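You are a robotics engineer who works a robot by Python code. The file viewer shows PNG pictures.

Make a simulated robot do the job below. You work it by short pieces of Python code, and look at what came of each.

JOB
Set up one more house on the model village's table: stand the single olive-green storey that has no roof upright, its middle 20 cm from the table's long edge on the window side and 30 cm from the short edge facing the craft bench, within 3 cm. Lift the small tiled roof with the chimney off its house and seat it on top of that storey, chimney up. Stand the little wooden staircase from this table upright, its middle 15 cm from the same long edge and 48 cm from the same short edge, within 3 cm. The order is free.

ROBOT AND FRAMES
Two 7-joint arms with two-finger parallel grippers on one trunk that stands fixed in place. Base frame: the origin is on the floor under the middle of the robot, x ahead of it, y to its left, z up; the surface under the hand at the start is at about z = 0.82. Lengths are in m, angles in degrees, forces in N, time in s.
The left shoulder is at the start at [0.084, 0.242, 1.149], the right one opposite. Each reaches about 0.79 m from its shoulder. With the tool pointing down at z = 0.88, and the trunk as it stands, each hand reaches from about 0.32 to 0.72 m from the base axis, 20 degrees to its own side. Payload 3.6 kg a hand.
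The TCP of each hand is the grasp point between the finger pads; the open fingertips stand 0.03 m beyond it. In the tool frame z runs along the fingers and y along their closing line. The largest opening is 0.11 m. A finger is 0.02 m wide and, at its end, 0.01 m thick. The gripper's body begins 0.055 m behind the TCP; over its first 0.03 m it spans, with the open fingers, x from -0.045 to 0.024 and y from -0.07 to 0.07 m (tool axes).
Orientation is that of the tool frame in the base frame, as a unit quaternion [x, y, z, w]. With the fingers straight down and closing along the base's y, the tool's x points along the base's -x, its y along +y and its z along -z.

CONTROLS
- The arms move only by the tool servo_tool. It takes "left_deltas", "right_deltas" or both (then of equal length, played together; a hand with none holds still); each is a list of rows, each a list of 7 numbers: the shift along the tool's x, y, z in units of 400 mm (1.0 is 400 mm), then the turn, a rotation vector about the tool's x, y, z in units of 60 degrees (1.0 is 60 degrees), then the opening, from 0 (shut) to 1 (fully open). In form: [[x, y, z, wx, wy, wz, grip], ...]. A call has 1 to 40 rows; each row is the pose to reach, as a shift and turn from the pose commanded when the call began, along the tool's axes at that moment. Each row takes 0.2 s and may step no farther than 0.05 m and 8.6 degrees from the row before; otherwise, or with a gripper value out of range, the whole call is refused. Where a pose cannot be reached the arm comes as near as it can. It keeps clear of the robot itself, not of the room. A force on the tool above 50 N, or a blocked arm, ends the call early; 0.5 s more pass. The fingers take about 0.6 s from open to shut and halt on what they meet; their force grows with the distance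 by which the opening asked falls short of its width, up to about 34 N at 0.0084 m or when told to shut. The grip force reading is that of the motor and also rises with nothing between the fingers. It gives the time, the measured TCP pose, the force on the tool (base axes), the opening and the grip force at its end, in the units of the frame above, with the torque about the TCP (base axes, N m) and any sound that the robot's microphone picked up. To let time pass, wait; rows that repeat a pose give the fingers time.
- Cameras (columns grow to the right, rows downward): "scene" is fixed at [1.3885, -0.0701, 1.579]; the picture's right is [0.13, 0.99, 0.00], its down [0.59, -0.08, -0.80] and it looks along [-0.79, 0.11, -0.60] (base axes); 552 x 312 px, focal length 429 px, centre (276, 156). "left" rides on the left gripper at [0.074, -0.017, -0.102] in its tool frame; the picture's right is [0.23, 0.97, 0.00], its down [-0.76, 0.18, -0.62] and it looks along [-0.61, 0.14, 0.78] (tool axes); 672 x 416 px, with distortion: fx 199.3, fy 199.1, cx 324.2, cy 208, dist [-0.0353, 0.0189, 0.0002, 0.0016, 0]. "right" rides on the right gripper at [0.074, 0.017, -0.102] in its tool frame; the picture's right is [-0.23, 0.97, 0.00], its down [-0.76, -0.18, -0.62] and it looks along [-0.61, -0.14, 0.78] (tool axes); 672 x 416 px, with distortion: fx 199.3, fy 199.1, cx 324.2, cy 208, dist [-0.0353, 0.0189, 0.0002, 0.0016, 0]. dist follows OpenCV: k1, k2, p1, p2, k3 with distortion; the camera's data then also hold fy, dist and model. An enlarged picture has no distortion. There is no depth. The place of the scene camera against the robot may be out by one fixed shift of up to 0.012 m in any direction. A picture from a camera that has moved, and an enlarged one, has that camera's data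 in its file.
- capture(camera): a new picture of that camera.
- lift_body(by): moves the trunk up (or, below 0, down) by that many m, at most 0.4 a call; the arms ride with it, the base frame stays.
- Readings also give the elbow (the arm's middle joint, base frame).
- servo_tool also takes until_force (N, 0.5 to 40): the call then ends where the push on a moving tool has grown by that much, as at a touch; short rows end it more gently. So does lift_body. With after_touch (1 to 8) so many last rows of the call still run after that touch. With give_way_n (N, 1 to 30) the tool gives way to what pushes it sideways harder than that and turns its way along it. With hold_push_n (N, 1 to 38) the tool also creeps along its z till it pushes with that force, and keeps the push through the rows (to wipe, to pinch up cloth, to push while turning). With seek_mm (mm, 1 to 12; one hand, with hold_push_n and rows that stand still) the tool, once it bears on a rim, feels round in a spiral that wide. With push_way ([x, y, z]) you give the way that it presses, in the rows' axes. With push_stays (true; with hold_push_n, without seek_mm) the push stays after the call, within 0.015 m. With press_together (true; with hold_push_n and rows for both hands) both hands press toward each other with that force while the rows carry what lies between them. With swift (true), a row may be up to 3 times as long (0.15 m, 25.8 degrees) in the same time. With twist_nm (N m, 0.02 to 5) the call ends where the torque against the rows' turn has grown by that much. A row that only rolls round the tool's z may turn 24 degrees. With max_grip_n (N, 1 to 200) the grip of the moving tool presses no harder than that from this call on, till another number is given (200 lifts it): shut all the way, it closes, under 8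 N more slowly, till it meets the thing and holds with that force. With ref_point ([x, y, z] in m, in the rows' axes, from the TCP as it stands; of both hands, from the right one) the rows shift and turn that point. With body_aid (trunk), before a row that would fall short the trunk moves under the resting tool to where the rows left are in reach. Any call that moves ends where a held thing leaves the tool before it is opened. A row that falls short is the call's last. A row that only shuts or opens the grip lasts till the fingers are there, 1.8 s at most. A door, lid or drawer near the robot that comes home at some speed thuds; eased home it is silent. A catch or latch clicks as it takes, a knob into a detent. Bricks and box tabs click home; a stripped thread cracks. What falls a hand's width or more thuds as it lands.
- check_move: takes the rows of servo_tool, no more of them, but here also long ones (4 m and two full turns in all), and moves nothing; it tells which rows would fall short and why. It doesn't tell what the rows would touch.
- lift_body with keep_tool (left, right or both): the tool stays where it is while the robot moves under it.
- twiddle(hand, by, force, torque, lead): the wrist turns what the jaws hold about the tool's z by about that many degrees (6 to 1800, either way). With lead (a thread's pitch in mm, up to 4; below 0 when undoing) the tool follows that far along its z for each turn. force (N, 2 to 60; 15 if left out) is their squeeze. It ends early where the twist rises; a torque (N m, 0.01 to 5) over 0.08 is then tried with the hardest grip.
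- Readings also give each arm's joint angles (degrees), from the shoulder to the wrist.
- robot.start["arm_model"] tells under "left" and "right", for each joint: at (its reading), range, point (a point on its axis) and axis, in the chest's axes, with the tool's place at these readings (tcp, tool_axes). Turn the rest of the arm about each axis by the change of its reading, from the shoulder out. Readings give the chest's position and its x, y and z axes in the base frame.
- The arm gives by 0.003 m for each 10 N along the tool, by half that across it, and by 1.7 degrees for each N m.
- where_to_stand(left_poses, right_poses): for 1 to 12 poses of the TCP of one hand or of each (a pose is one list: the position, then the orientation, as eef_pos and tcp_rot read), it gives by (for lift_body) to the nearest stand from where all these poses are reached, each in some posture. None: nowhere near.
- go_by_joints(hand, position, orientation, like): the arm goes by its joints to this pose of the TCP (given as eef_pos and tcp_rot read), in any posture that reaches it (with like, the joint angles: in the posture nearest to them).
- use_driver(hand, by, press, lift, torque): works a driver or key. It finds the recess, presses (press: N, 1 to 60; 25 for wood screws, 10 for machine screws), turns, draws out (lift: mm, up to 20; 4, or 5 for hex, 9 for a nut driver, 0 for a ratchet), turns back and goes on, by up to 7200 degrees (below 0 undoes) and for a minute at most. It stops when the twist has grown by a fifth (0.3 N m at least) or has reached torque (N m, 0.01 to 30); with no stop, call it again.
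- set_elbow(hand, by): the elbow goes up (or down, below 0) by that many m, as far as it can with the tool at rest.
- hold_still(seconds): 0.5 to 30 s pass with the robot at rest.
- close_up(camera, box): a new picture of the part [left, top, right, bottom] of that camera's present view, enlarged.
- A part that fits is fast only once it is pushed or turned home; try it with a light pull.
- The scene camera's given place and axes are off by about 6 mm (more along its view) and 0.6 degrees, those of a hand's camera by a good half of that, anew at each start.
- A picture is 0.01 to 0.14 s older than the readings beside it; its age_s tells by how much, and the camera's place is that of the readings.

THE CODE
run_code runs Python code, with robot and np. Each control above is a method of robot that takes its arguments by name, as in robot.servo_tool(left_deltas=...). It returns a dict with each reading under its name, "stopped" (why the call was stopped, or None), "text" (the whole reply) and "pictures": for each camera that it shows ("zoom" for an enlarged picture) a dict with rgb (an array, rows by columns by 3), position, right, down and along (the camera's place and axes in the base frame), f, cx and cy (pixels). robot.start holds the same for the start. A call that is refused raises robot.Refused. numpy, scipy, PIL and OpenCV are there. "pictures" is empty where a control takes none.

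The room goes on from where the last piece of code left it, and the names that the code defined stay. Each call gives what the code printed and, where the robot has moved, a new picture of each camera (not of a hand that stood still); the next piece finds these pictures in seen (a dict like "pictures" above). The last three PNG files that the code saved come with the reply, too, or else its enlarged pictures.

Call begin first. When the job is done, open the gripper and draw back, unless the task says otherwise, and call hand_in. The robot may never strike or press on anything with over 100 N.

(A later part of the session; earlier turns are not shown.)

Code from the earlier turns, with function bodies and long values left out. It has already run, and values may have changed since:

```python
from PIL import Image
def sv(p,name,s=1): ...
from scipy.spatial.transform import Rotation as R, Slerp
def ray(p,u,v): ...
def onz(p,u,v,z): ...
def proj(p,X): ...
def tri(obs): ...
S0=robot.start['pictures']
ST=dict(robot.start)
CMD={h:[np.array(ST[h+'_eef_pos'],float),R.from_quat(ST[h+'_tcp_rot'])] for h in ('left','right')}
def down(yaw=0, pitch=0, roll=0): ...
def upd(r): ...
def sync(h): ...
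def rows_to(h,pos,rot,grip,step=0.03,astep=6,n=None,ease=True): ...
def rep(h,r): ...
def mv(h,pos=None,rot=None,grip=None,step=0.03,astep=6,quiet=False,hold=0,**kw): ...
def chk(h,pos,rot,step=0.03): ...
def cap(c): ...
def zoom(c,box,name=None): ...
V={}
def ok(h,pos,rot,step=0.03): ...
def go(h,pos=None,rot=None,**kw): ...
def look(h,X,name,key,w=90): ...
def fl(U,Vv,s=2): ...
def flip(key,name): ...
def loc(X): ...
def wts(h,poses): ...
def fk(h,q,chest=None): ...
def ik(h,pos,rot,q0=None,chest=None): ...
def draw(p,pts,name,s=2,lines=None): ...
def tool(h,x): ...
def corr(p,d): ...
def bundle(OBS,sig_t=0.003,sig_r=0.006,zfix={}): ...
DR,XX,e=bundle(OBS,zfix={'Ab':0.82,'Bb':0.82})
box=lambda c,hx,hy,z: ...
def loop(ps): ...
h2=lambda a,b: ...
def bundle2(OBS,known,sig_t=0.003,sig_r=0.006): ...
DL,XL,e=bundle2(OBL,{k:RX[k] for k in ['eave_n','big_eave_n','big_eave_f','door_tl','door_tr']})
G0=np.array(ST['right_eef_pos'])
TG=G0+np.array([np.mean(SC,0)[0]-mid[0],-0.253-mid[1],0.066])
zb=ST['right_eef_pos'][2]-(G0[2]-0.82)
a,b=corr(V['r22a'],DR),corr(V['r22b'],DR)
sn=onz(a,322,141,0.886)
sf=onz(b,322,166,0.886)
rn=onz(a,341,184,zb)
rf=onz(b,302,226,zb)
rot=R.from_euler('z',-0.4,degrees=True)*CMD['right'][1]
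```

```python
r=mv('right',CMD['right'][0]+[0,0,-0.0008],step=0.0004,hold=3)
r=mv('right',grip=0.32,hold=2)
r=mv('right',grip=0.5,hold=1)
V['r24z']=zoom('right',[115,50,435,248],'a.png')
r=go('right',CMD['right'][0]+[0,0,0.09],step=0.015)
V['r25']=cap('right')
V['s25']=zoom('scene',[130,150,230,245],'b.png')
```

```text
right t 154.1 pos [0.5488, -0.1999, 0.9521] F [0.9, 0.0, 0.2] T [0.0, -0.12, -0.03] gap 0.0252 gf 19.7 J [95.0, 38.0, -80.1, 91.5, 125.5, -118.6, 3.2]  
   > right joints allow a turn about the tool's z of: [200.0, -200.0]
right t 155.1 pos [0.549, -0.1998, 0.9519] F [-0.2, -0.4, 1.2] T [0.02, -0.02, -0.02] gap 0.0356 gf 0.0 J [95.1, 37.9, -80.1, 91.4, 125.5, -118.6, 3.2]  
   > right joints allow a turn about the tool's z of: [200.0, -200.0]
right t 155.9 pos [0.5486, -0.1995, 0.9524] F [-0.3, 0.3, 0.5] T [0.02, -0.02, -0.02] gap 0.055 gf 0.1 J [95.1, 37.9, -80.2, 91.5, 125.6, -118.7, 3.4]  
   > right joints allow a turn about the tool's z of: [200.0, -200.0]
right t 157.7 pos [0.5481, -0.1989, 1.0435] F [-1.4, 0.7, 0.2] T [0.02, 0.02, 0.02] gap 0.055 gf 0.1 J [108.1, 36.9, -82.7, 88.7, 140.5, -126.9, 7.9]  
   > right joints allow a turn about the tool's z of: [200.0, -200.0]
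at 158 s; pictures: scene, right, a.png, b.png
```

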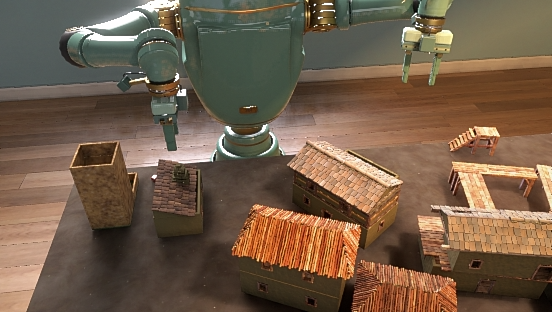

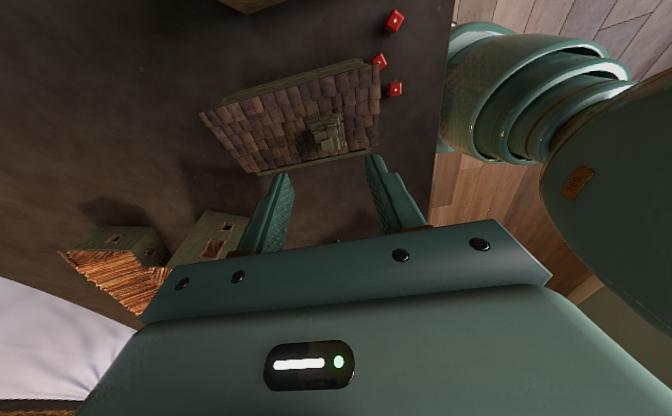

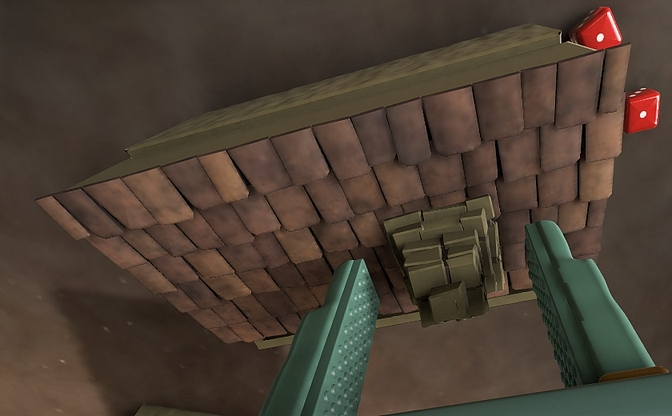

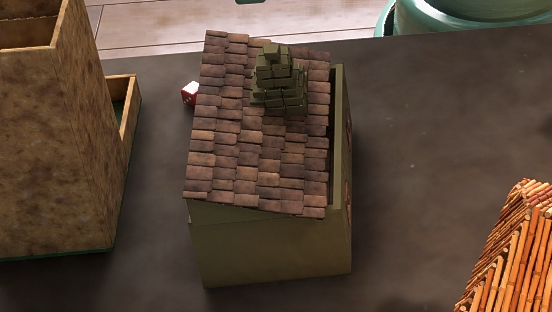

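```python
r=go('right',[0.52,-0.20,1.12],down(70,5))
r=go('right',[0.47,-0.33,1.16],down(10,10),grip=1.0)
r=go('left',[0.44,0.64,1.02],down(-14,5),grip=1.0)
look('left',[0.44,0.645,0.86],'a.png','l7',110)
a=corr(V['l4z'],DL); b=V['s4z']; c=corr(V['l7z'],DL)
SP={}
for n,o in {'plat_far_end':[(a,462,401),(b,461,126)],'plat_near_end':[(a,544,302),(b,437,80)],'plat_near_st':[(a,403,214),(b,319,75)],'plat_far_st':[(a,334,327),(b,341,121)],'foot_near':[(a,251,75),(b,179,166)],'foot_far':[(a,211,178),(b,192,205)]}.items():
    SP[n]=tri(o)[0]; print(n,tri(o))
draw(c,list(SP.values()),'a.png')
```

```text
right t 159.0 pos [0.518, -0.1986, 1.1189] F [-0.8, 0.4, -1.1] T [-0.01, 0.01, -0.04] gap 0.055 gf 0.0 J [121.6, 40.6, -87.3, 92.8, 151.5, -124.9, 28.8]  
   > right joints allow a turn about the tool's z of: [180.0, -230.0]
right t 161.6 pos [0.4676, -0.3285, 1.1592] F [0.8, -0.1, 1.0] T [0.01, -0.01, -0.02] gap 0.1099 gf 0.0 J [141.5, 61.9, -101.6, 104.2, 152.5, -124.9, 76.7]  
   > right joints allow a turn about the tool's z of: [110.0, -270.0]
left t 163.7 pos [0.4345, 0.6404, 1.0207] F [-0.3, -0.5, 0.8] T [0.03, 0.0, 0.01] gap 0.11 gf 0.1 J [115.3, 83.4, -91.8, 70.0, 131.2, -120.9, 14.4]  
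   > left joints allow a turn about the tool's z of: [180.0, -160.0]
plat_far_end (array([0.4685, 0.6974, 0.8892]), [0.0029, 0.0029])
plat_near_end (array([0.4248, 0.7093, 0.8886]), [0.003, 0.003])
plat_near_st (array([0.4099, 0.6501, 0.8881]), [0.0028, 0.0028])
plat_far_st (array([0.4527, 0.6391, 0.8876]), [0.0034, 0.0034])
foot_near (array([0.3973, 0.5916, 0.8258]), [0.0035, 0.0035])
foot_far (array([0.4334, 0.5818, 0.8258]), [0.0034, 0.0034])
at 164 s; pictures: scene, right, left, a.png
```

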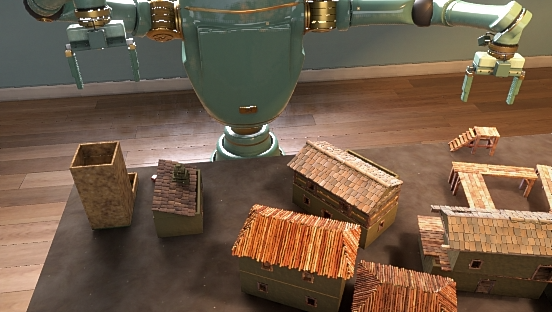

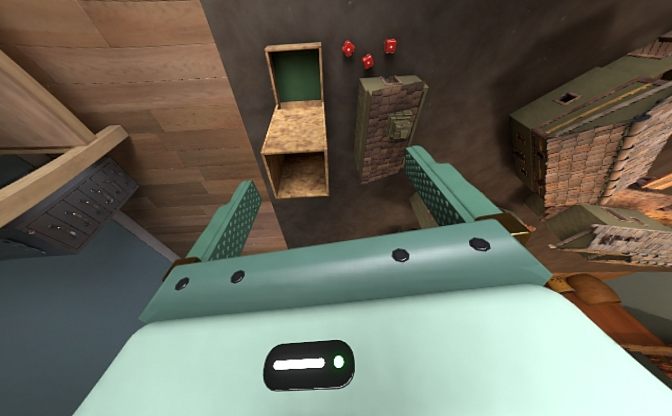

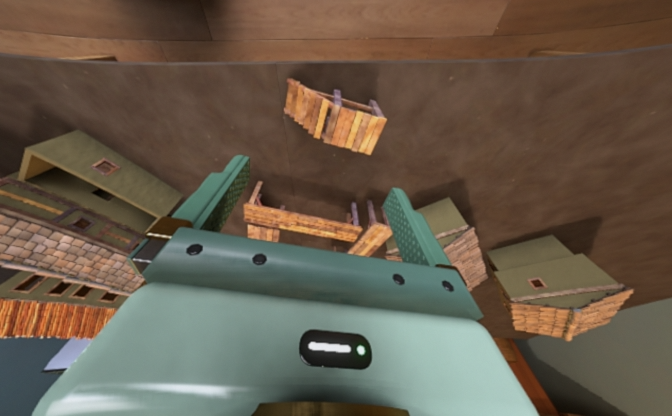

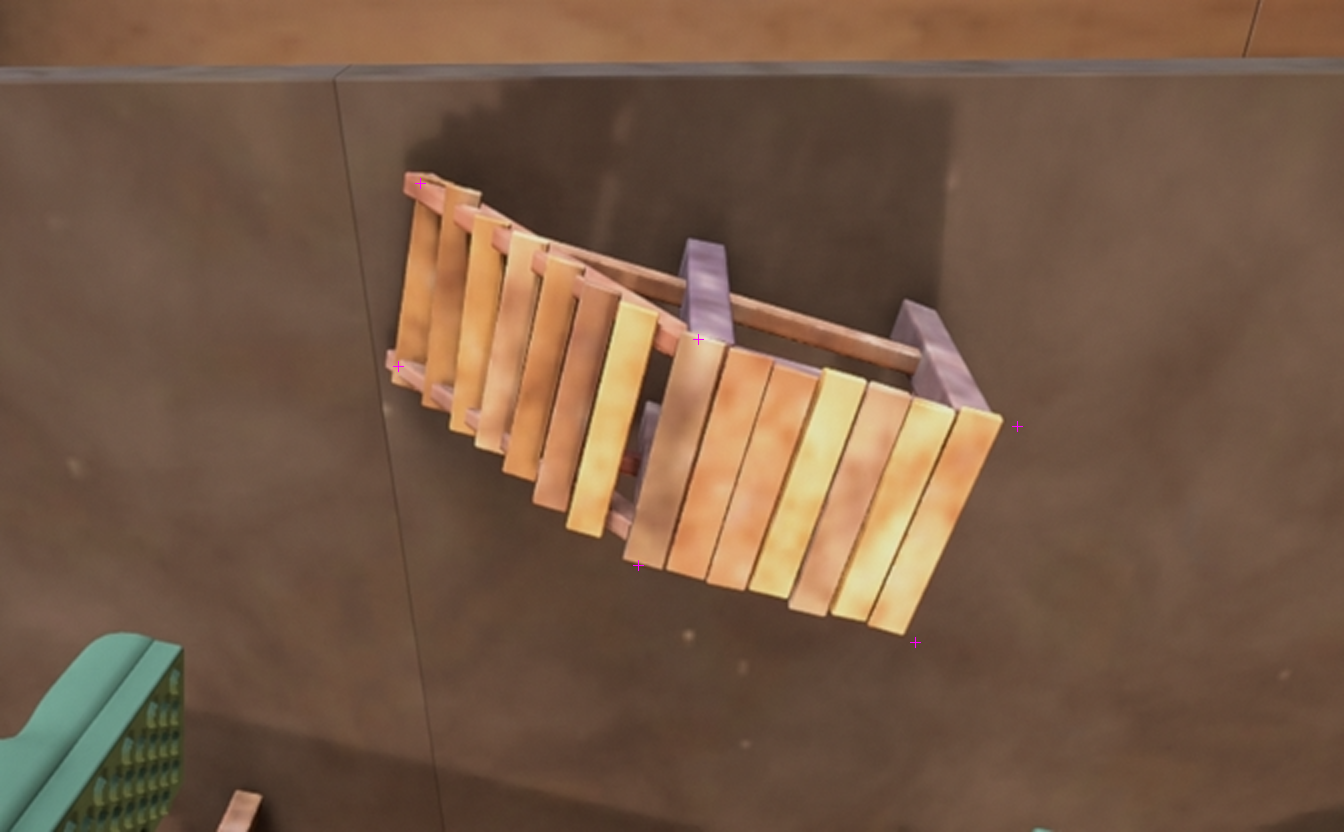

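```python
r=go('left',[0.435,0.655,0.98],down(-104,0),grip=0.75)
look('left',[0.435,0.645,0.86],'a.png','l8',130)
sv(V['l8z'],'a.png',2)
```

```text
!! off by 0.0062 0.4
left t 167.3 pos [0.429, 0.6554, 0.9785] F [-0.7, -0.2, 1.1] T [0.0, 0.0, 0.03] gap 0.0829 gf 0.0 J [105.4, 81.4, -89.0, 64.9, 127.9, -117.2, -81.2]  
   > left joints allow a turn about the tool's z of: [90.0, -250.0]
at 167 s; pictures: scene, left, a.png
```

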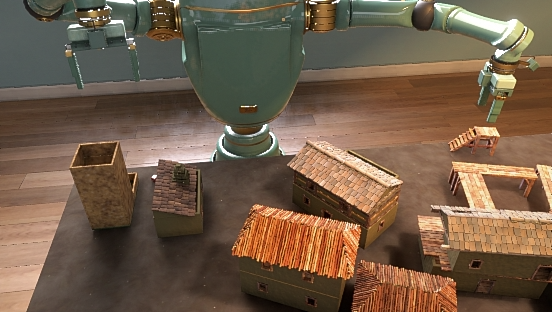

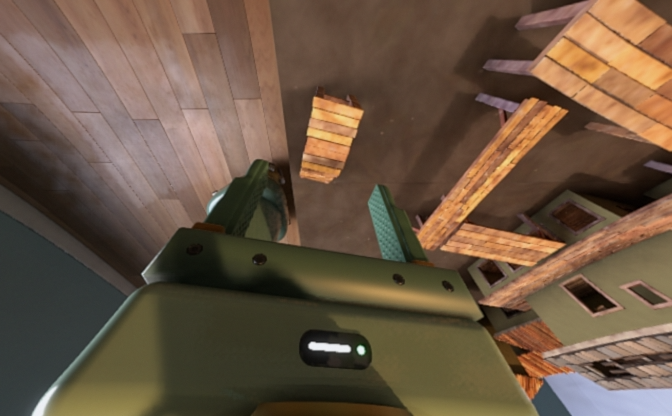

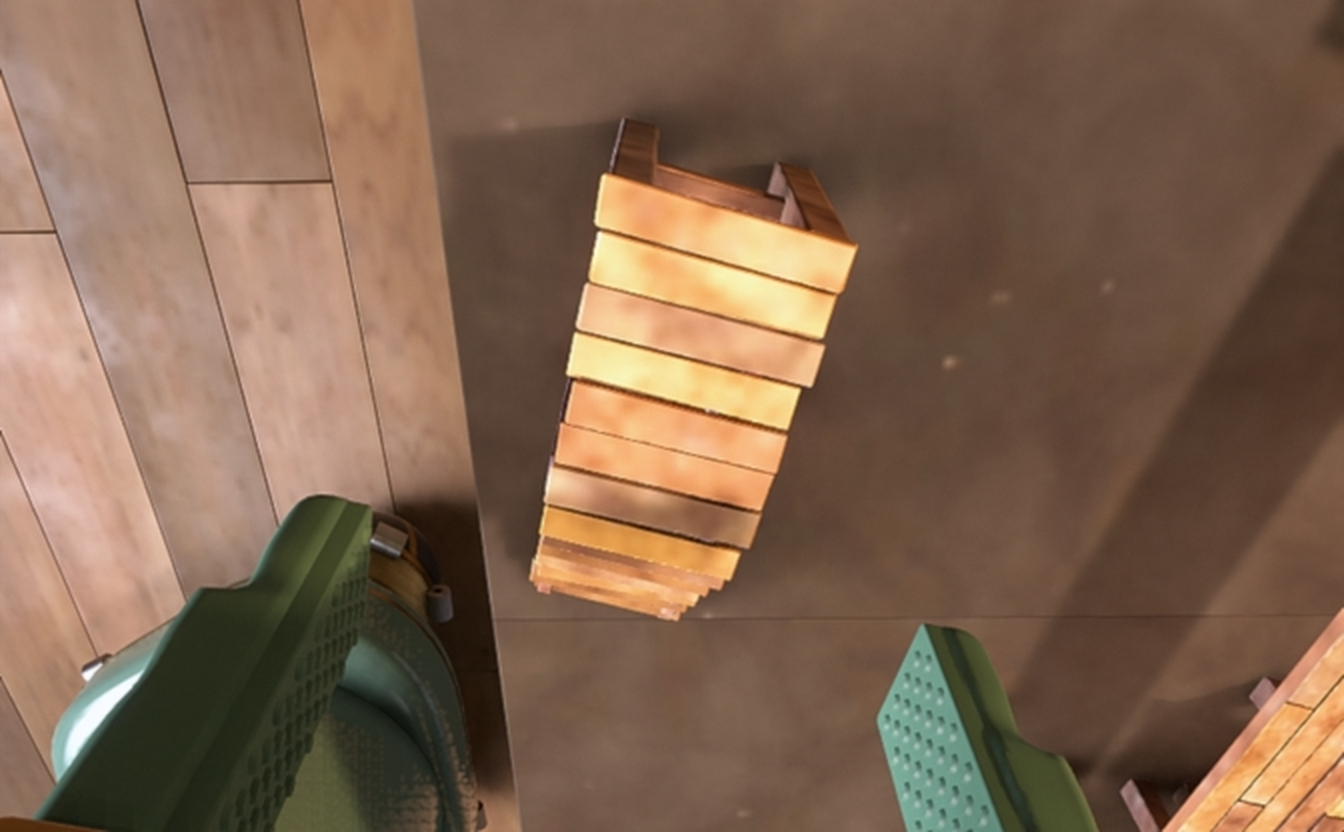

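```python
a=corr(V['l4z'],DL); c=corr(V['l7z'],DL); d=corr(V['l8z'],DL)
SP={}
for n,o in {'plat_far_end':[(a,462,401),(c,*h2(904,635)),(d,*h2(857,246))],'plat_near_end':[(a,544,302),(c,*h2(1002,418)),(d,*h2(602,175))],'plat_near_st':[(a,403,214),(c,*h2(680,335)),(d,*h2(545,503))],'plat_far_st':[(a,334,327),(c,*h2(624,559)),(d,*h2(749,548))]}.items():
    SP[n]=tri(o)[0]; print(n,tri(o))
print(onz(c,*h2(405,174),0.826),onz(c,*h2(388,353),0.826))
e=(SP['plat_far_end']+SP['plat_near_end'])/2; s=(SP['plat_far_st']+SP['plat_near_st'])/2
ax=(e-s); ax[2]=0; print(np.linalg.norm(ax)); ax/=np.linalg.norm(ax); hd=np.degrees(np.arctan2(-ax[1],-ax[0])); print(s,e,hd)
GS=s+0.011*ax; GS[2]=0.885; print(GS)
sync('left')
r=go('left',GS+[0,0,0.055],down(hd),step=0.015,hold=2)
sync('left')
r=mv('left',GS,down(hd),step=0.005,until_force=3)
look('scene',GS,'b.png','s9',46)
```

```text
plat_far_end (array([0.4669, 0.694 , 0.8898]), [0.0005, 0.0006, 0.0011])
plat_near_end (array([0.4231, 0.7054, 0.89  ]), [0.0004, 0.0006, 0.0009])
plat_near_st (array([0.4086, 0.6466, 0.8906]), [0.0009, 0.0002, 0.001])
plat_far_st (array([0.4506, 0.6357, 0.8894]), [0.0006, 0.0005, 0.0011])
[0.3954 0.5886 0.826 ] [0.4303 0.5797 0.826 ]
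0.06057206953052749
[0.4296 0.6412 0.89  ] [0.445  0.6997 0.8899] -104.75060403964017
[0.4324 0.6518 0.885 ]
left t 168.4 pos [0.4334, 0.6515, 0.9404] F [0.0, 0.9, -0.3] T [0.0, 0.0, -0.01] gap 0.0829 gf 0.2 J [99.9, 81.6, -90.0, 66.2, 124.7, -107.7, -85.7]  
   > left joints allow a turn about the tool's z of: [80.0, -260.0]
left t 171.3 pos [0.4337, 0.6511, 0.8833] F [-0.4, 0.4, -0.3] T [-0.03, -0.01, 0.01] gap 0.0829 gf 0.1 J [92.2, 80.2, -91.8, 64.3, 122.2, -96.0, -91.7]  
   > left joints allow a turn about the tool's z of: [80.0, -260.0]
at 171 s; pictures: scene, left, b.png
```

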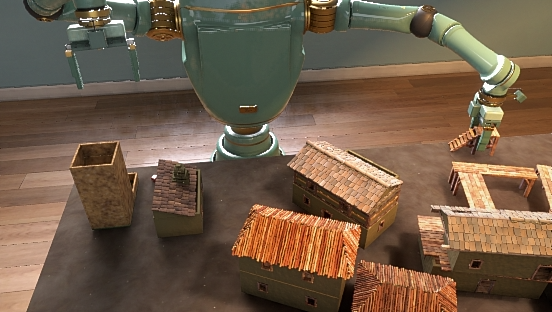

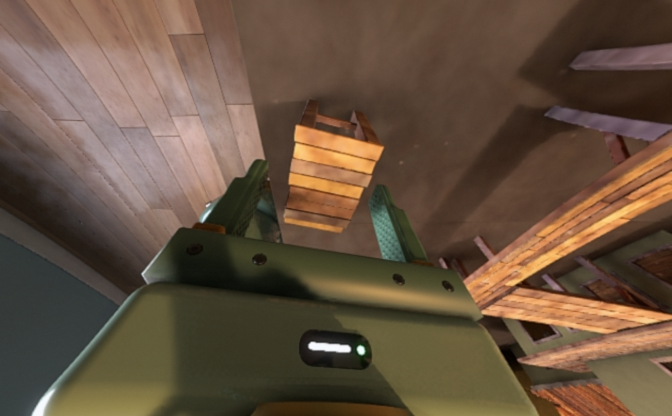

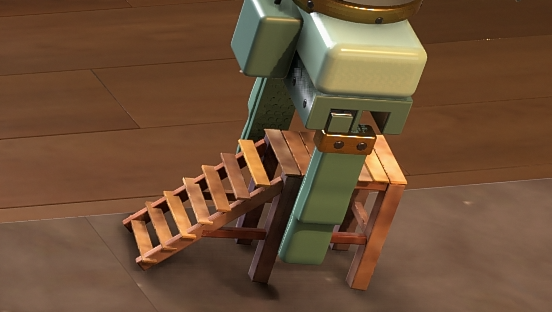

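```python
r=mv('left',grip=0.0,hold=4,max_grip_n=10)
V['l9']=cap('left'); G1=np.array(ST['left_eef_pos']); Q1=R.from_quat(ST['left_tcp_rot'])
r=mv('left',CMD['left'][0]+[0,0,0.025],step=0.005,hold=2)
V['l10']=cap('left')
Image.fromarray(np.vstack([V['l9']['rgb'],V['l10']['rgb']])).save('a.png')
look('scene',GS,'b.png','s10',46)
```

```text
left t 175.1 pos [0.4333, 0.6512, 0.8837] F [0.7, 0.7, -0.5] T [-0.01, -0.02, 0.01] gap 0.0457 gf 9.9 J [92.1, 80.3, -91.6, 64.4, 122.3, -96.1, -91.8]  
   > left joints allow a turn about the tool's z of: [80.0, -260.0]
left t 176.8 pos [0.4331, 0.6522, 0.9091] F [0.7, 0.2, 0.1] T [0.03, -0.01, 0.0] gap 0.0457 gf 9.5 J [94.6, 81.0, -89.8, 65.1, 123.2, -101.4, -89.2]  
   > left joints allow a turn about the tool's z of: [80.0, -260.0]
at 177 s; pictures: scene, left, a.png, b.png
```

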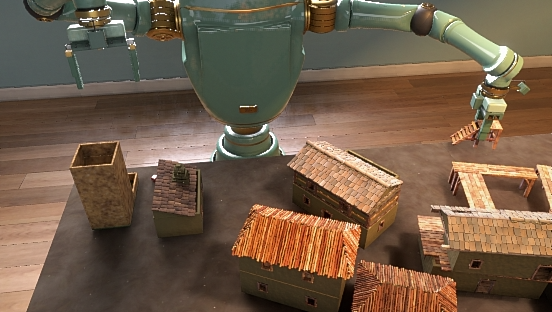

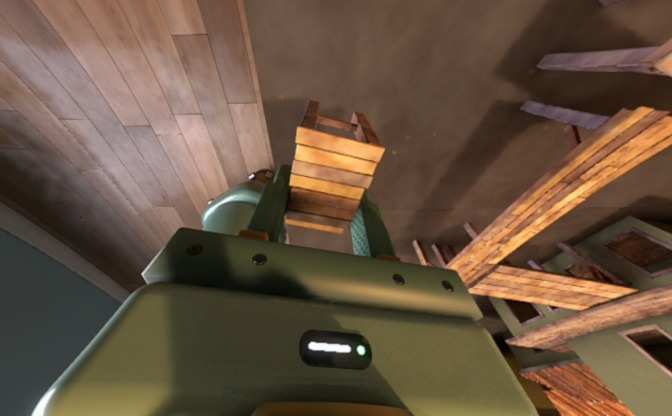

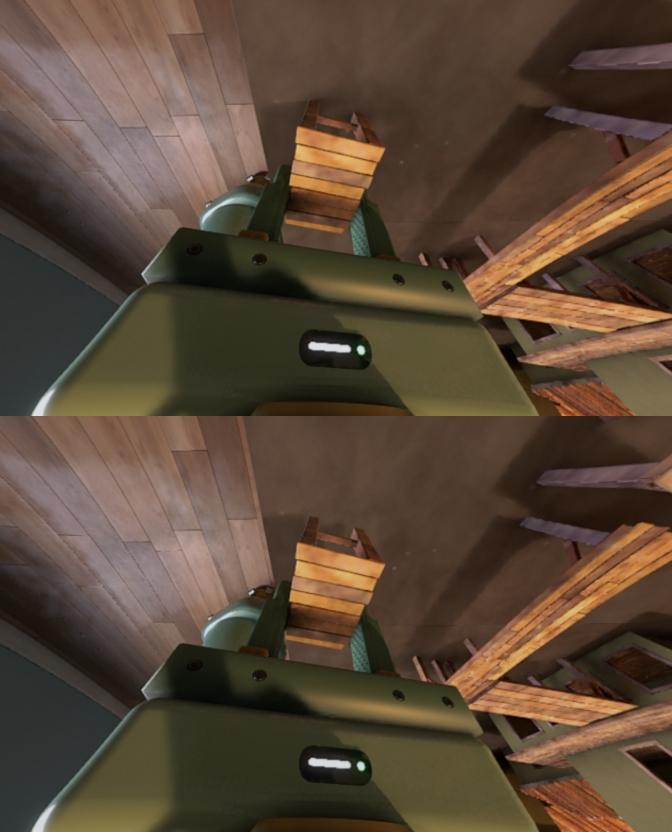

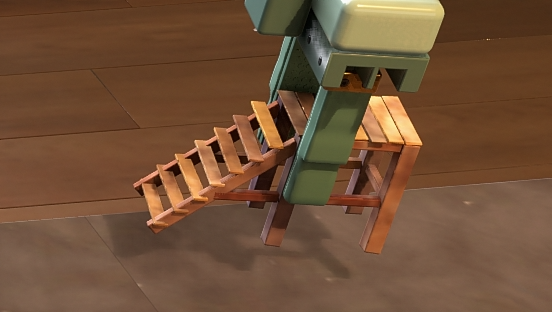

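```python
r=go('left',[0.44,0.60,1.07],down(-100),step=0.02)
r=go('left',[0.46,0.30,1.09],down(-90),step=0.025)
r=go('left',[0.48,0.0,1.08],down(-90),step=0.025)
sync('left')
r=go('left',[0.53,-0.015,1.0],down(-90),step=0.02,hold=2)
```

```text
left t 179.2 pos [0.4421, 0.599, 1.0681] F [0.7, 0.1, 0.8] T [-0.03, -0.01, -0.02] gap 0.0457 gf 9.7 J [113.8, 78.6, -82.1, 73.1, 142.7, -143.0, -49.7]  
   > left joints allow a turn about the tool's z of: [140.0, -230.0]
left t 182.3 pos [0.4619, 0.2985, 1.0904] F [-0.1, -0.4, -0.4] T [-0.02, -0.03, 0.0] gap 0.0457 gf 9.4 J [121.8, 58.9, -91.5, 107.0, 152.1, -129.1, 6.5]  
   > left joints allow a turn about the tool's z of: [200.0, -190.0]
left t 185.4 pos [0.4811, -0.0029, 1.0792] F [-0.4, -0.1, 0.1] T [0.03, 0.0, -0.01] gap 0.0457 gf 9.8 J [120.1, 9.9, -92.3, 84.8, 146.9, -114.1, 22.9]  
   > left joints allow a turn about the tool's z of: [230.0, -170.0]
left t 186.9 pos [0.5306, -0.0127, 1.0014] F [-0.2, -0.3, 0.2] T [0.01, 0.0, 0.02] gap 0.0457 gf 10.1 J [108.6, 5.8, -92.8, 74.1, 133.4, -109.6, 13.5]  
   > left joints allow a turn about the tool's z of: [210.0, -190.0]
at 187 s; pictures: scene, left
```

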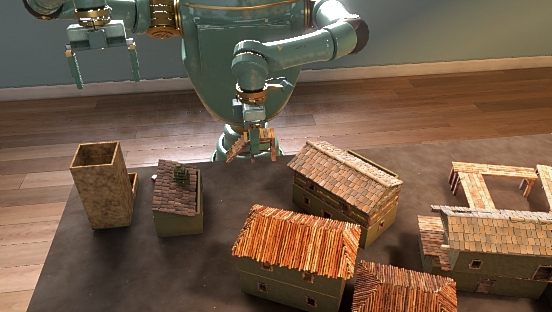

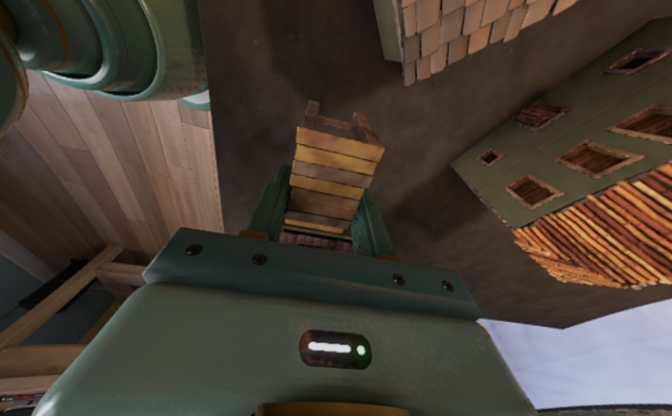

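```python
sync('left')
r=go('left',[0.53,-0.0155,0.93],down(-90),step=0.012)
r=mv('left',[0.53,-0.0155,0.893],down(-90),step=0.005,until_force=3)
if not r['stopped']:
    sync('left')
    r=mv('left',[0.53,-0.0155,0.879],down(-90),step=0.001,until_force=2.5)
look('scene',[0.53,-0.02,0.9],'b.png','s11',80)
```

```text
left t 188.4 pos [0.5311, -0.017, 0.9282] F [0.7, 0.2, -0.5] T [0.0, -0.01, -0.02] gap 0.0457 gf 10.3 J [100.4, 5.4, -94.5, 74.4, 123.2, -103.2, 11.3]  
   > left joints allow a turn about the tool's z of: [210.0, -190.0]
left t 190.3 pos [0.5322, -0.0165, 0.8915] F [-0.3, 0.6, 0.3] T [-0.03, 0.0, 0.0] gap 0.0457 gf 10.0 J [96.3, 4.8, -95.3, 73.1, 118.2, -100.0, 9.5]  
   > left joints allow a turn about the tool's z of: [190.0, -190.0]
  !! off by 0.0052 0.2
left t 192.5 pos [0.5294, -0.0159, 0.8841] F [-1.1, -0.1, 0.2] T [0.0, 0.04, 0.02] gap 0.0457 gf 10.2 J [95.5, 5.1, -95.5, 73.4, 117.1, -99.4, 9.3] STOP: stopped in row 9 (left hand): the force on the tool changed by as much as was asked; the commanded pose now lies on the row's line, as far along as the tool got
   > left joints allow a turn about the tool's z of: [190.0, -190.0]
   > stopped in row 9 (left hand): the force on the tool changed by as much as was asked; the commanded pose now lies on the row's line, as far along as the tool got
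at 193 s; pictures: scene, left, b.png
```

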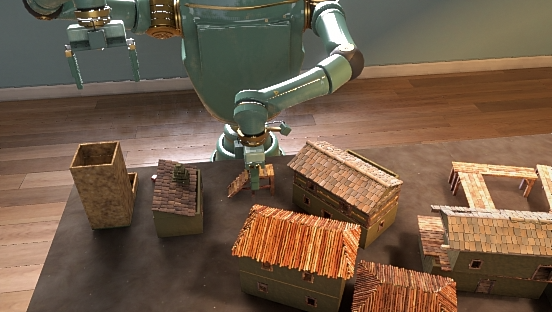

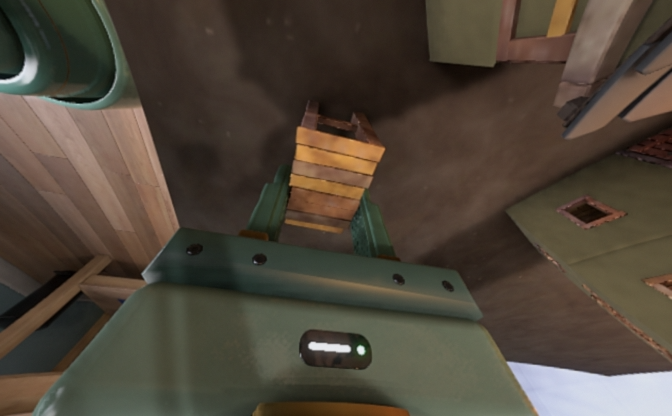

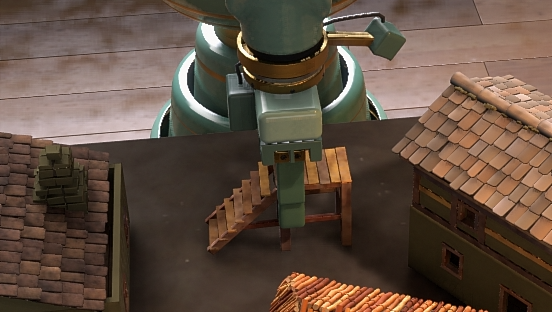

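```python
r=mv('left',grip=0.52,hold=2)
r=mv('left',grip=0.72,hold=1)
r=go('left',CMD['left'][0]+[-0.002,-0.002,0.07],step=0.012)
r=go('left',CMD['left'][0]+[-0.02,0,0.12],step=0.02)
r=go('left',[0.47,0.20,1.12],down(-45,5),grip=1.0)
r=go('left',[0.46,0.36,1.16],down(0,8))
r=go('right',[0.50,-0.20,1.12],down(0,5))
V['f1']=cap('right')
V['f1c']=zoom('right',[90,20,230,107],'c.png')
r=go('right',[0.50,-0.08,1.08],down(0,8))
look('right',[0.55,-0.11,0.87],'a.png','f2',150); sv(V['f2z'],'a.png',2)
V['f2s']=zoom('scene',[130,130,330,243],'b.png')
```

```text
left t 193.5 pos [0.5294, -0.016, 0.8839] F [0.1, -0.2, 0.4] T [-0.04, 0.02, 0.01] gap 0.0575 gf 0.0 J [95.4, 5.0, -95.5, 73.3, 117.1, -99.4, 9.3]  
   > left joints allow a turn about the tool's z of: [190.0, -190.0]
left t 194.3 pos [0.529, -0.016, 0.8843] F [0.6, -0.8, 0.6] T [0.01, -0.04, 0.02] gap 0.0795 gf 0.0 J [95.5, 5.0, -95.5, 73.4, 117.2, -99.4, 9.4]  
   > left joints allow a turn about the tool's z of: [190.0, -190.0]
left t 196.0 pos [0.526, -0.0185, 0.9556] F [-0.3, 0.5, -0.1] T [0.01, -0.01, 0.01] gap 0.0795 gf 0.0 J [103.2, 5.4, -93.5, 75.3, 126.7, -105.8, 13.2]  
   > left joints allow a turn about the tool's z of: [210.0, -190.0]
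left t 197.8 pos [0.5082, -0.0185, 1.0749] F [-0.2, 0.1, 0.1] T [0.02, 0.0, -0.02] gap 0.0795 gf 0.0 J [117.7, 5.6, -91.2, 75.9, 144.8, -115.8, 19.3]  
   > left joints allow a turn about the tool's z of: [220.0, -180.0]
left t 199.9 pos [0.4695, 0.1965, 1.1209] F [0.4, -0.6, -0.5] T [0.01, 0.05, 0.0] gap 0.11 gf 0.0 J [133.2, 45.1, -100.8, 105.8, 150.2, -111.4, 50.8]  
   > left joints allow a turn about the tool's z of: [260.0, -150.0]
left t 202.1 pos [0.4606, 0.3605, 1.1623] F [0.0, -0.2, 0.3] T [-0.02, -0.01, 0.0] gap 0.11 gf 0.1 J [149.8, 63.1, -114.0, 102.1, 153.4, -123.7, 79.9]  
   > left joints allow a turn about the tool's z of: [270.0, -100.0]
right t 203.6 pos [0.5001, -0.2013, 1.1173] F [-0.1, -0.1, -0.1] T [-0.01, 0.02, -0.02] gap 0.1099 gf 0.0 J [133.7, 41.0, -104.3, 100.2, 147.4, -111.1, 92.5]  
   > right joints allow a turn about the tool's z of: [110.0, -300.0]
right t 205.2 pos [0.4991, -0.0796, 1.0794] F [0.7, 0.0, -0.3] T [0.02, 0.0, 0.02] gap 0.1099 gf 0.0 J [128.9, 23.9, -103.3, 98.6, 138.3, -99.7, 102.0]  
   > right joints allow a turn about the tool's z of: [100.0, -320.0]
at 205 s; pictures: scene, right, left, c.png, a.png, b.png
```

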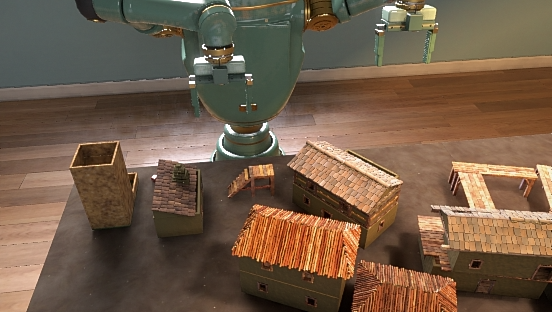

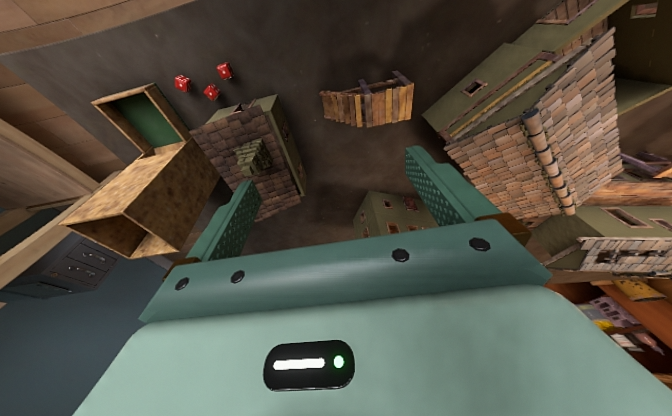

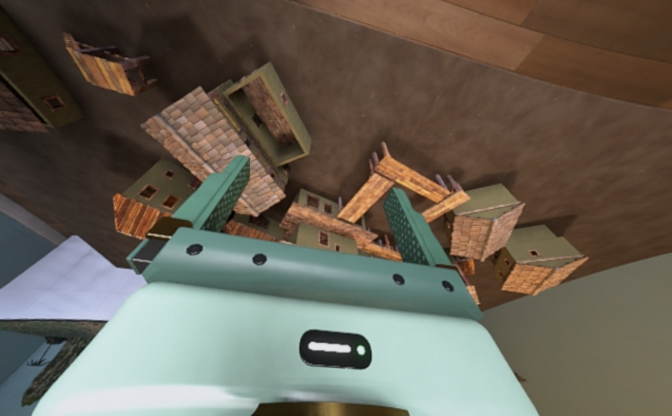

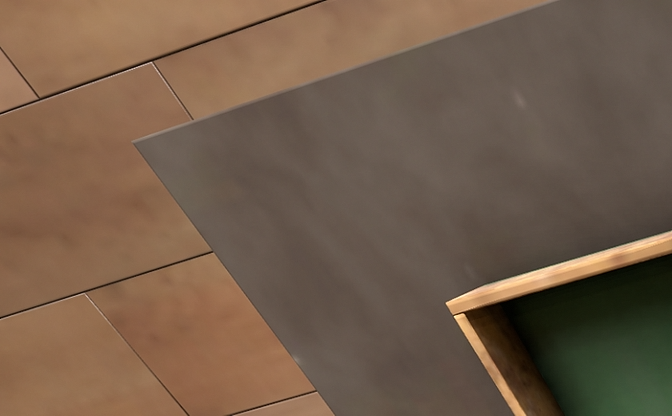

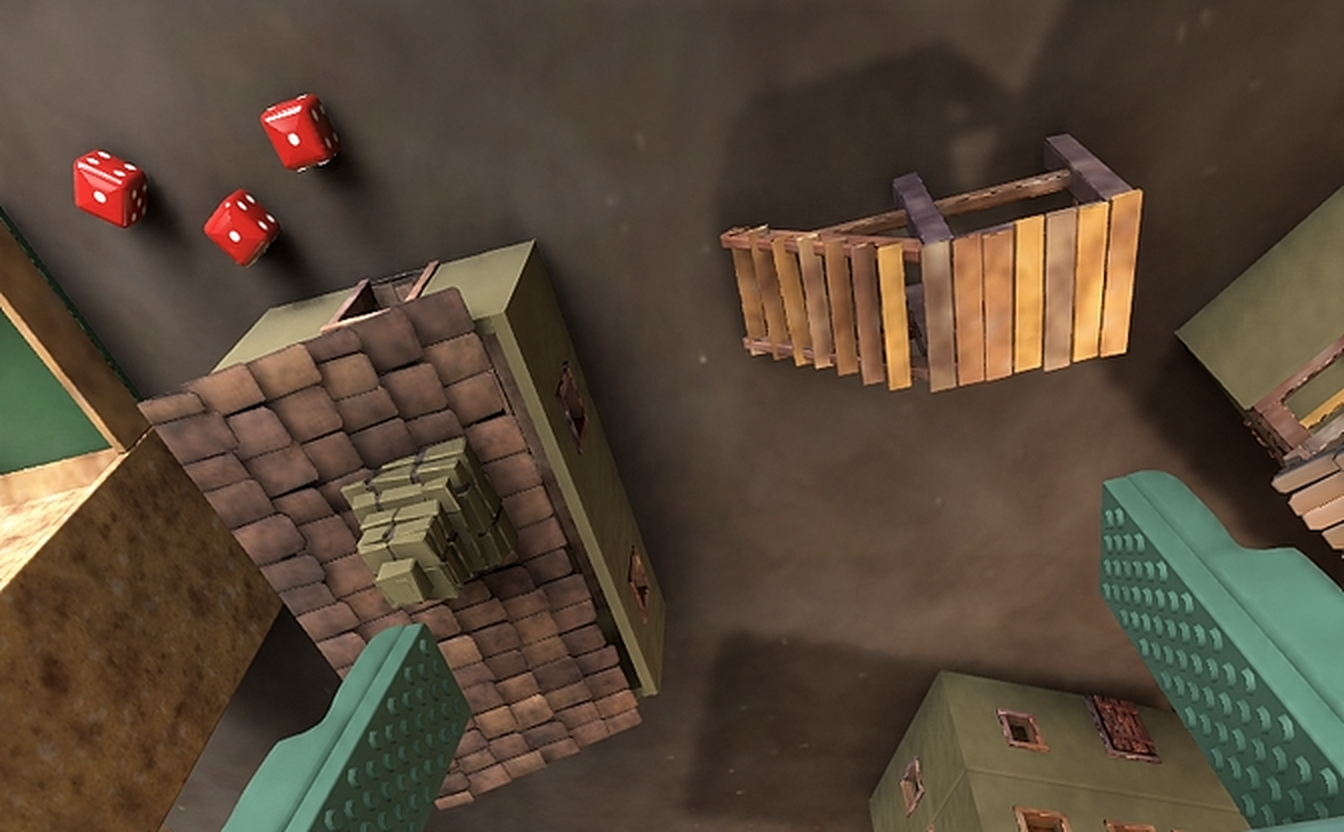

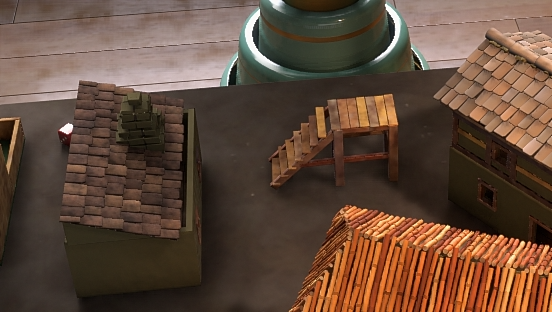

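```python
cn=onz(corr(V['f1c'],DR),134,143,0.82); print('corner',cn)
pc=corr(V['f2z'],DR); f=lambda u,v,z: onz(pc,*h2(u,v),z)
s1,s2,s3=f(535,239,0.82),f(271,308,0.82),f(659,693,0.886); print(s1,s2,s3,'storey mid from edges',((s2+s3)/2-cn)[:2])
t=[f(722,236,0.826),f(743,343,0.826),f(1142,190,0.89),f(1126,353,0.89)]; print(t,'stair mid from edges',(np.mean(t,0)-cn)[:2])
r=go('right',[0.43,-0.14,1.03],down(0,35))
look('right',[0.52,-0.2,0.89],'a.png','f3',100); flip('f3z','a.png')
r=go('right',[0.45,-0.25,1.16],down(0,15))
r=robot.hold_still(seconds=3)
V['f4']=cap('scene')
Image.fromarray(np.vstack([S0['scene']['rgb'][110:],V['f4']['rgb'][110:]])).resize((1380,1010),Image.LANCZOS).save('b.png')
```

```text
corner [ 0.3813 -0.5007  0.82  ]
[ 0.4979 -0.1523  0.82  ] [ 0.4975 -0.2575  0.82  ] [ 0.6632 -0.1526  0.886 ] storey mid from edges [0.199  0.2957]
[array([ 0.5104, -0.0864,  0.826 ]), array([ 0.5481, -0.0873,  0.826 ]), array([0.5076, 0.0352, 0.89  ]), array([0.5538, 0.0349, 0.89  ])] stair mid from edges [0.1487 0.4748]
right t 206.7 pos [0.4285, -0.1409, 1.0265] F [0.0, -0.2, -0.6] T [0.01, -0.01, 0.0] gap 0.1099 gf 0.1 J [131.1, 39.2, -111.0, 141.0, 96.6, -93.4, 132.6]  
   > right joints allow a turn about the tool's z of: [40.0, -310.0]
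right t 208.3 pos [0.4478, -0.2476, 1.1605] F [-0.2, 0.3, 0.0] T [-0.03, -0.01, 0.03] gap 0.1099 gf 0.0 J [147.4, 54.5, -107.2, 115.6, 145.4, -109.9, 93.5]  
   > right joints allow a turn about the tool's z of: [90.0, -300.0]
at 211 s; pictures: scene, right, a.png, b.png
```

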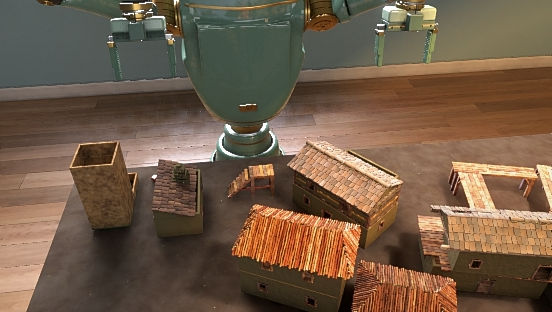

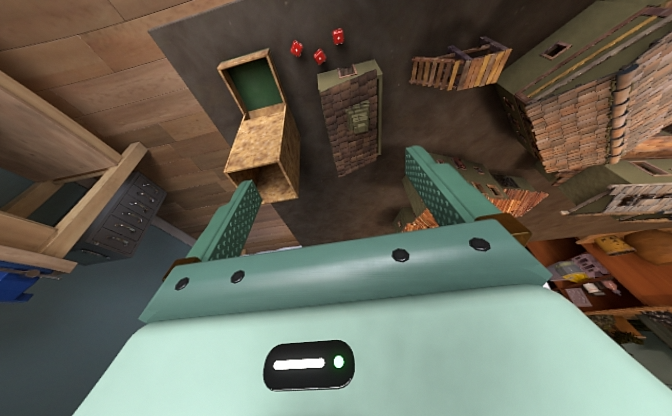

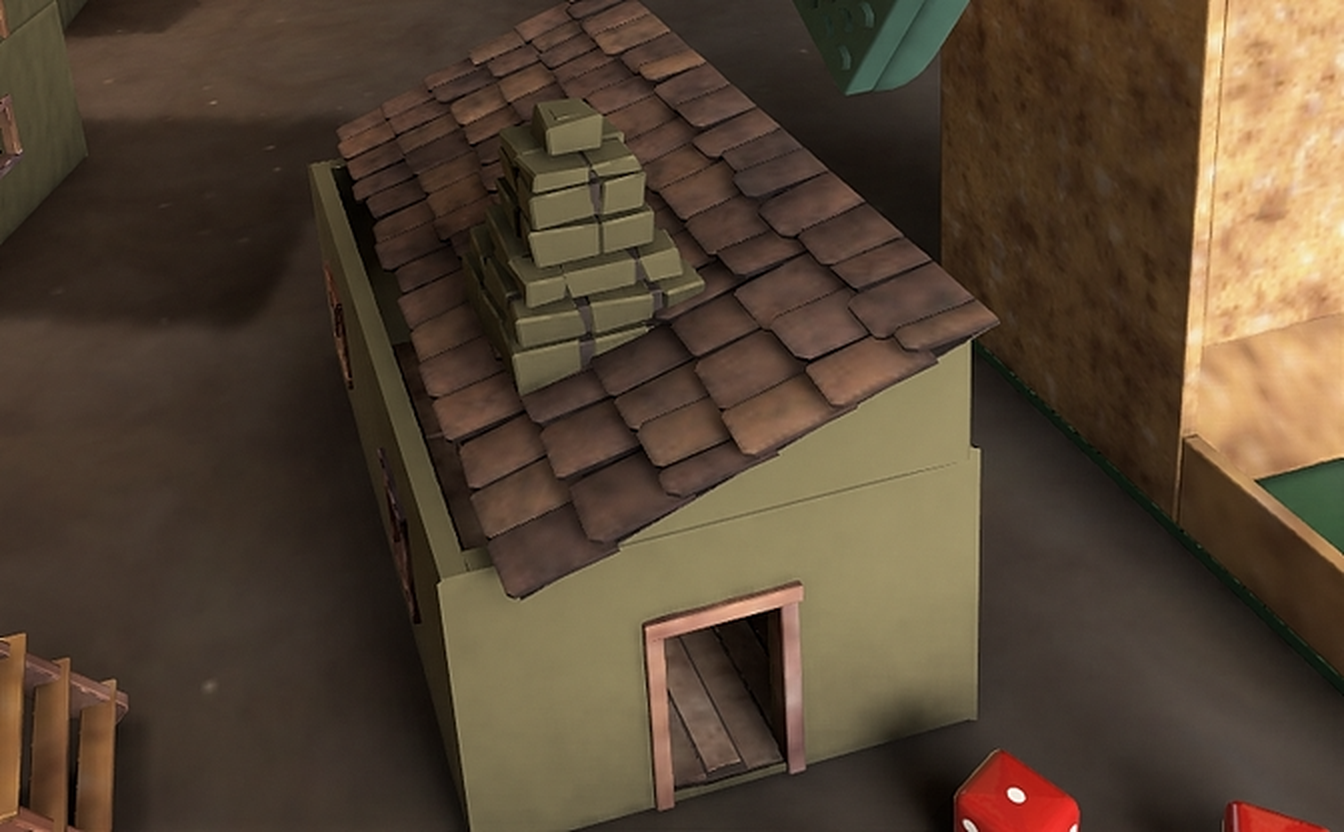

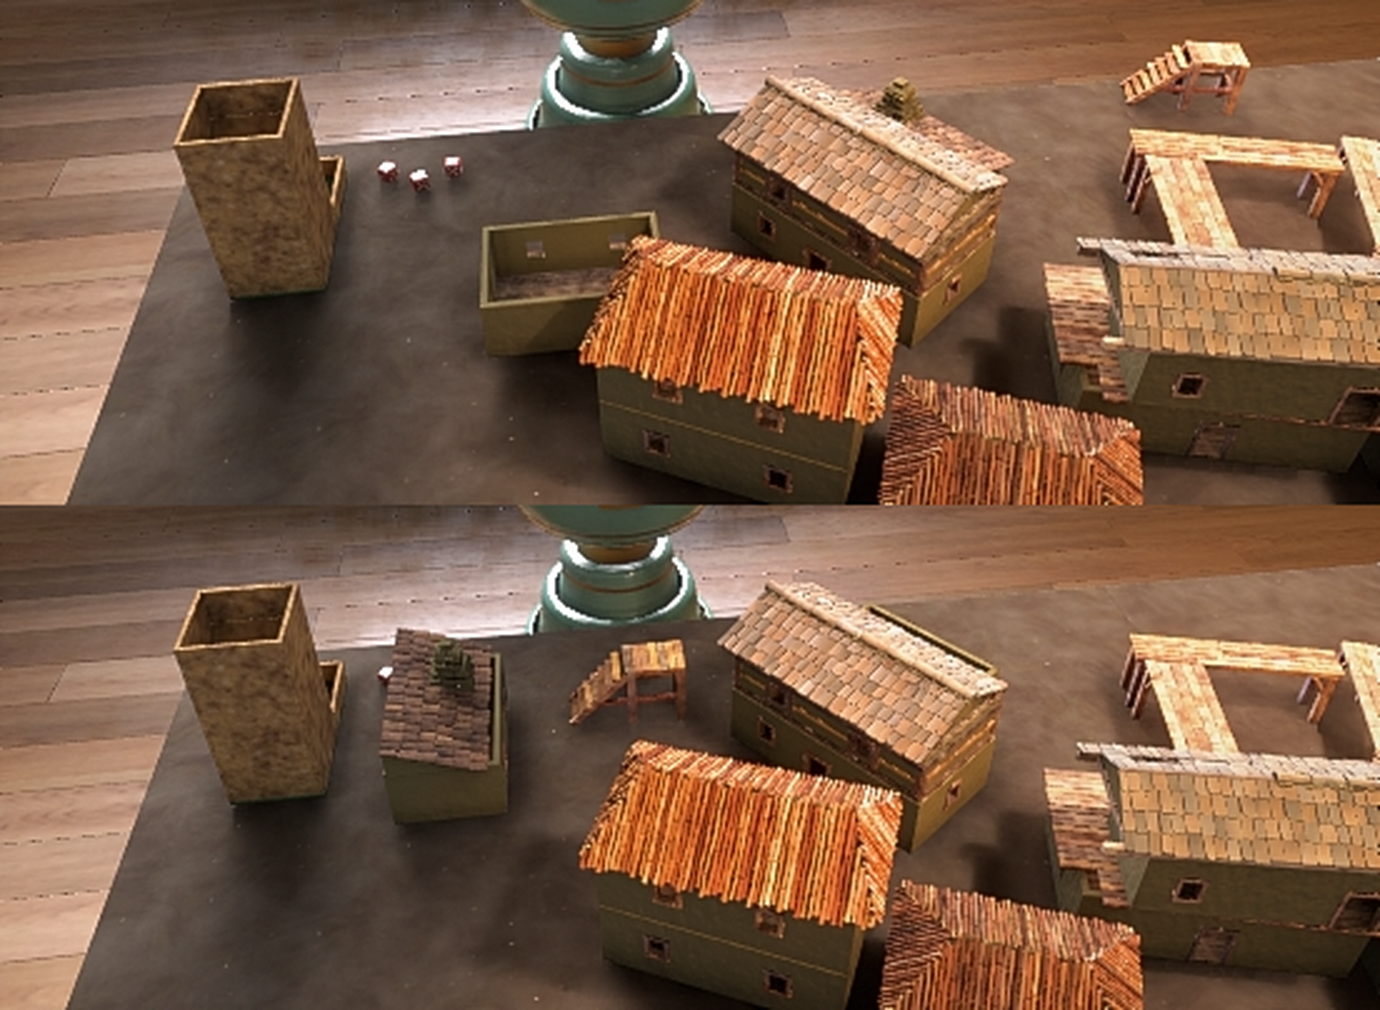

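Request:
hand_in()

```text
Handed in.
```

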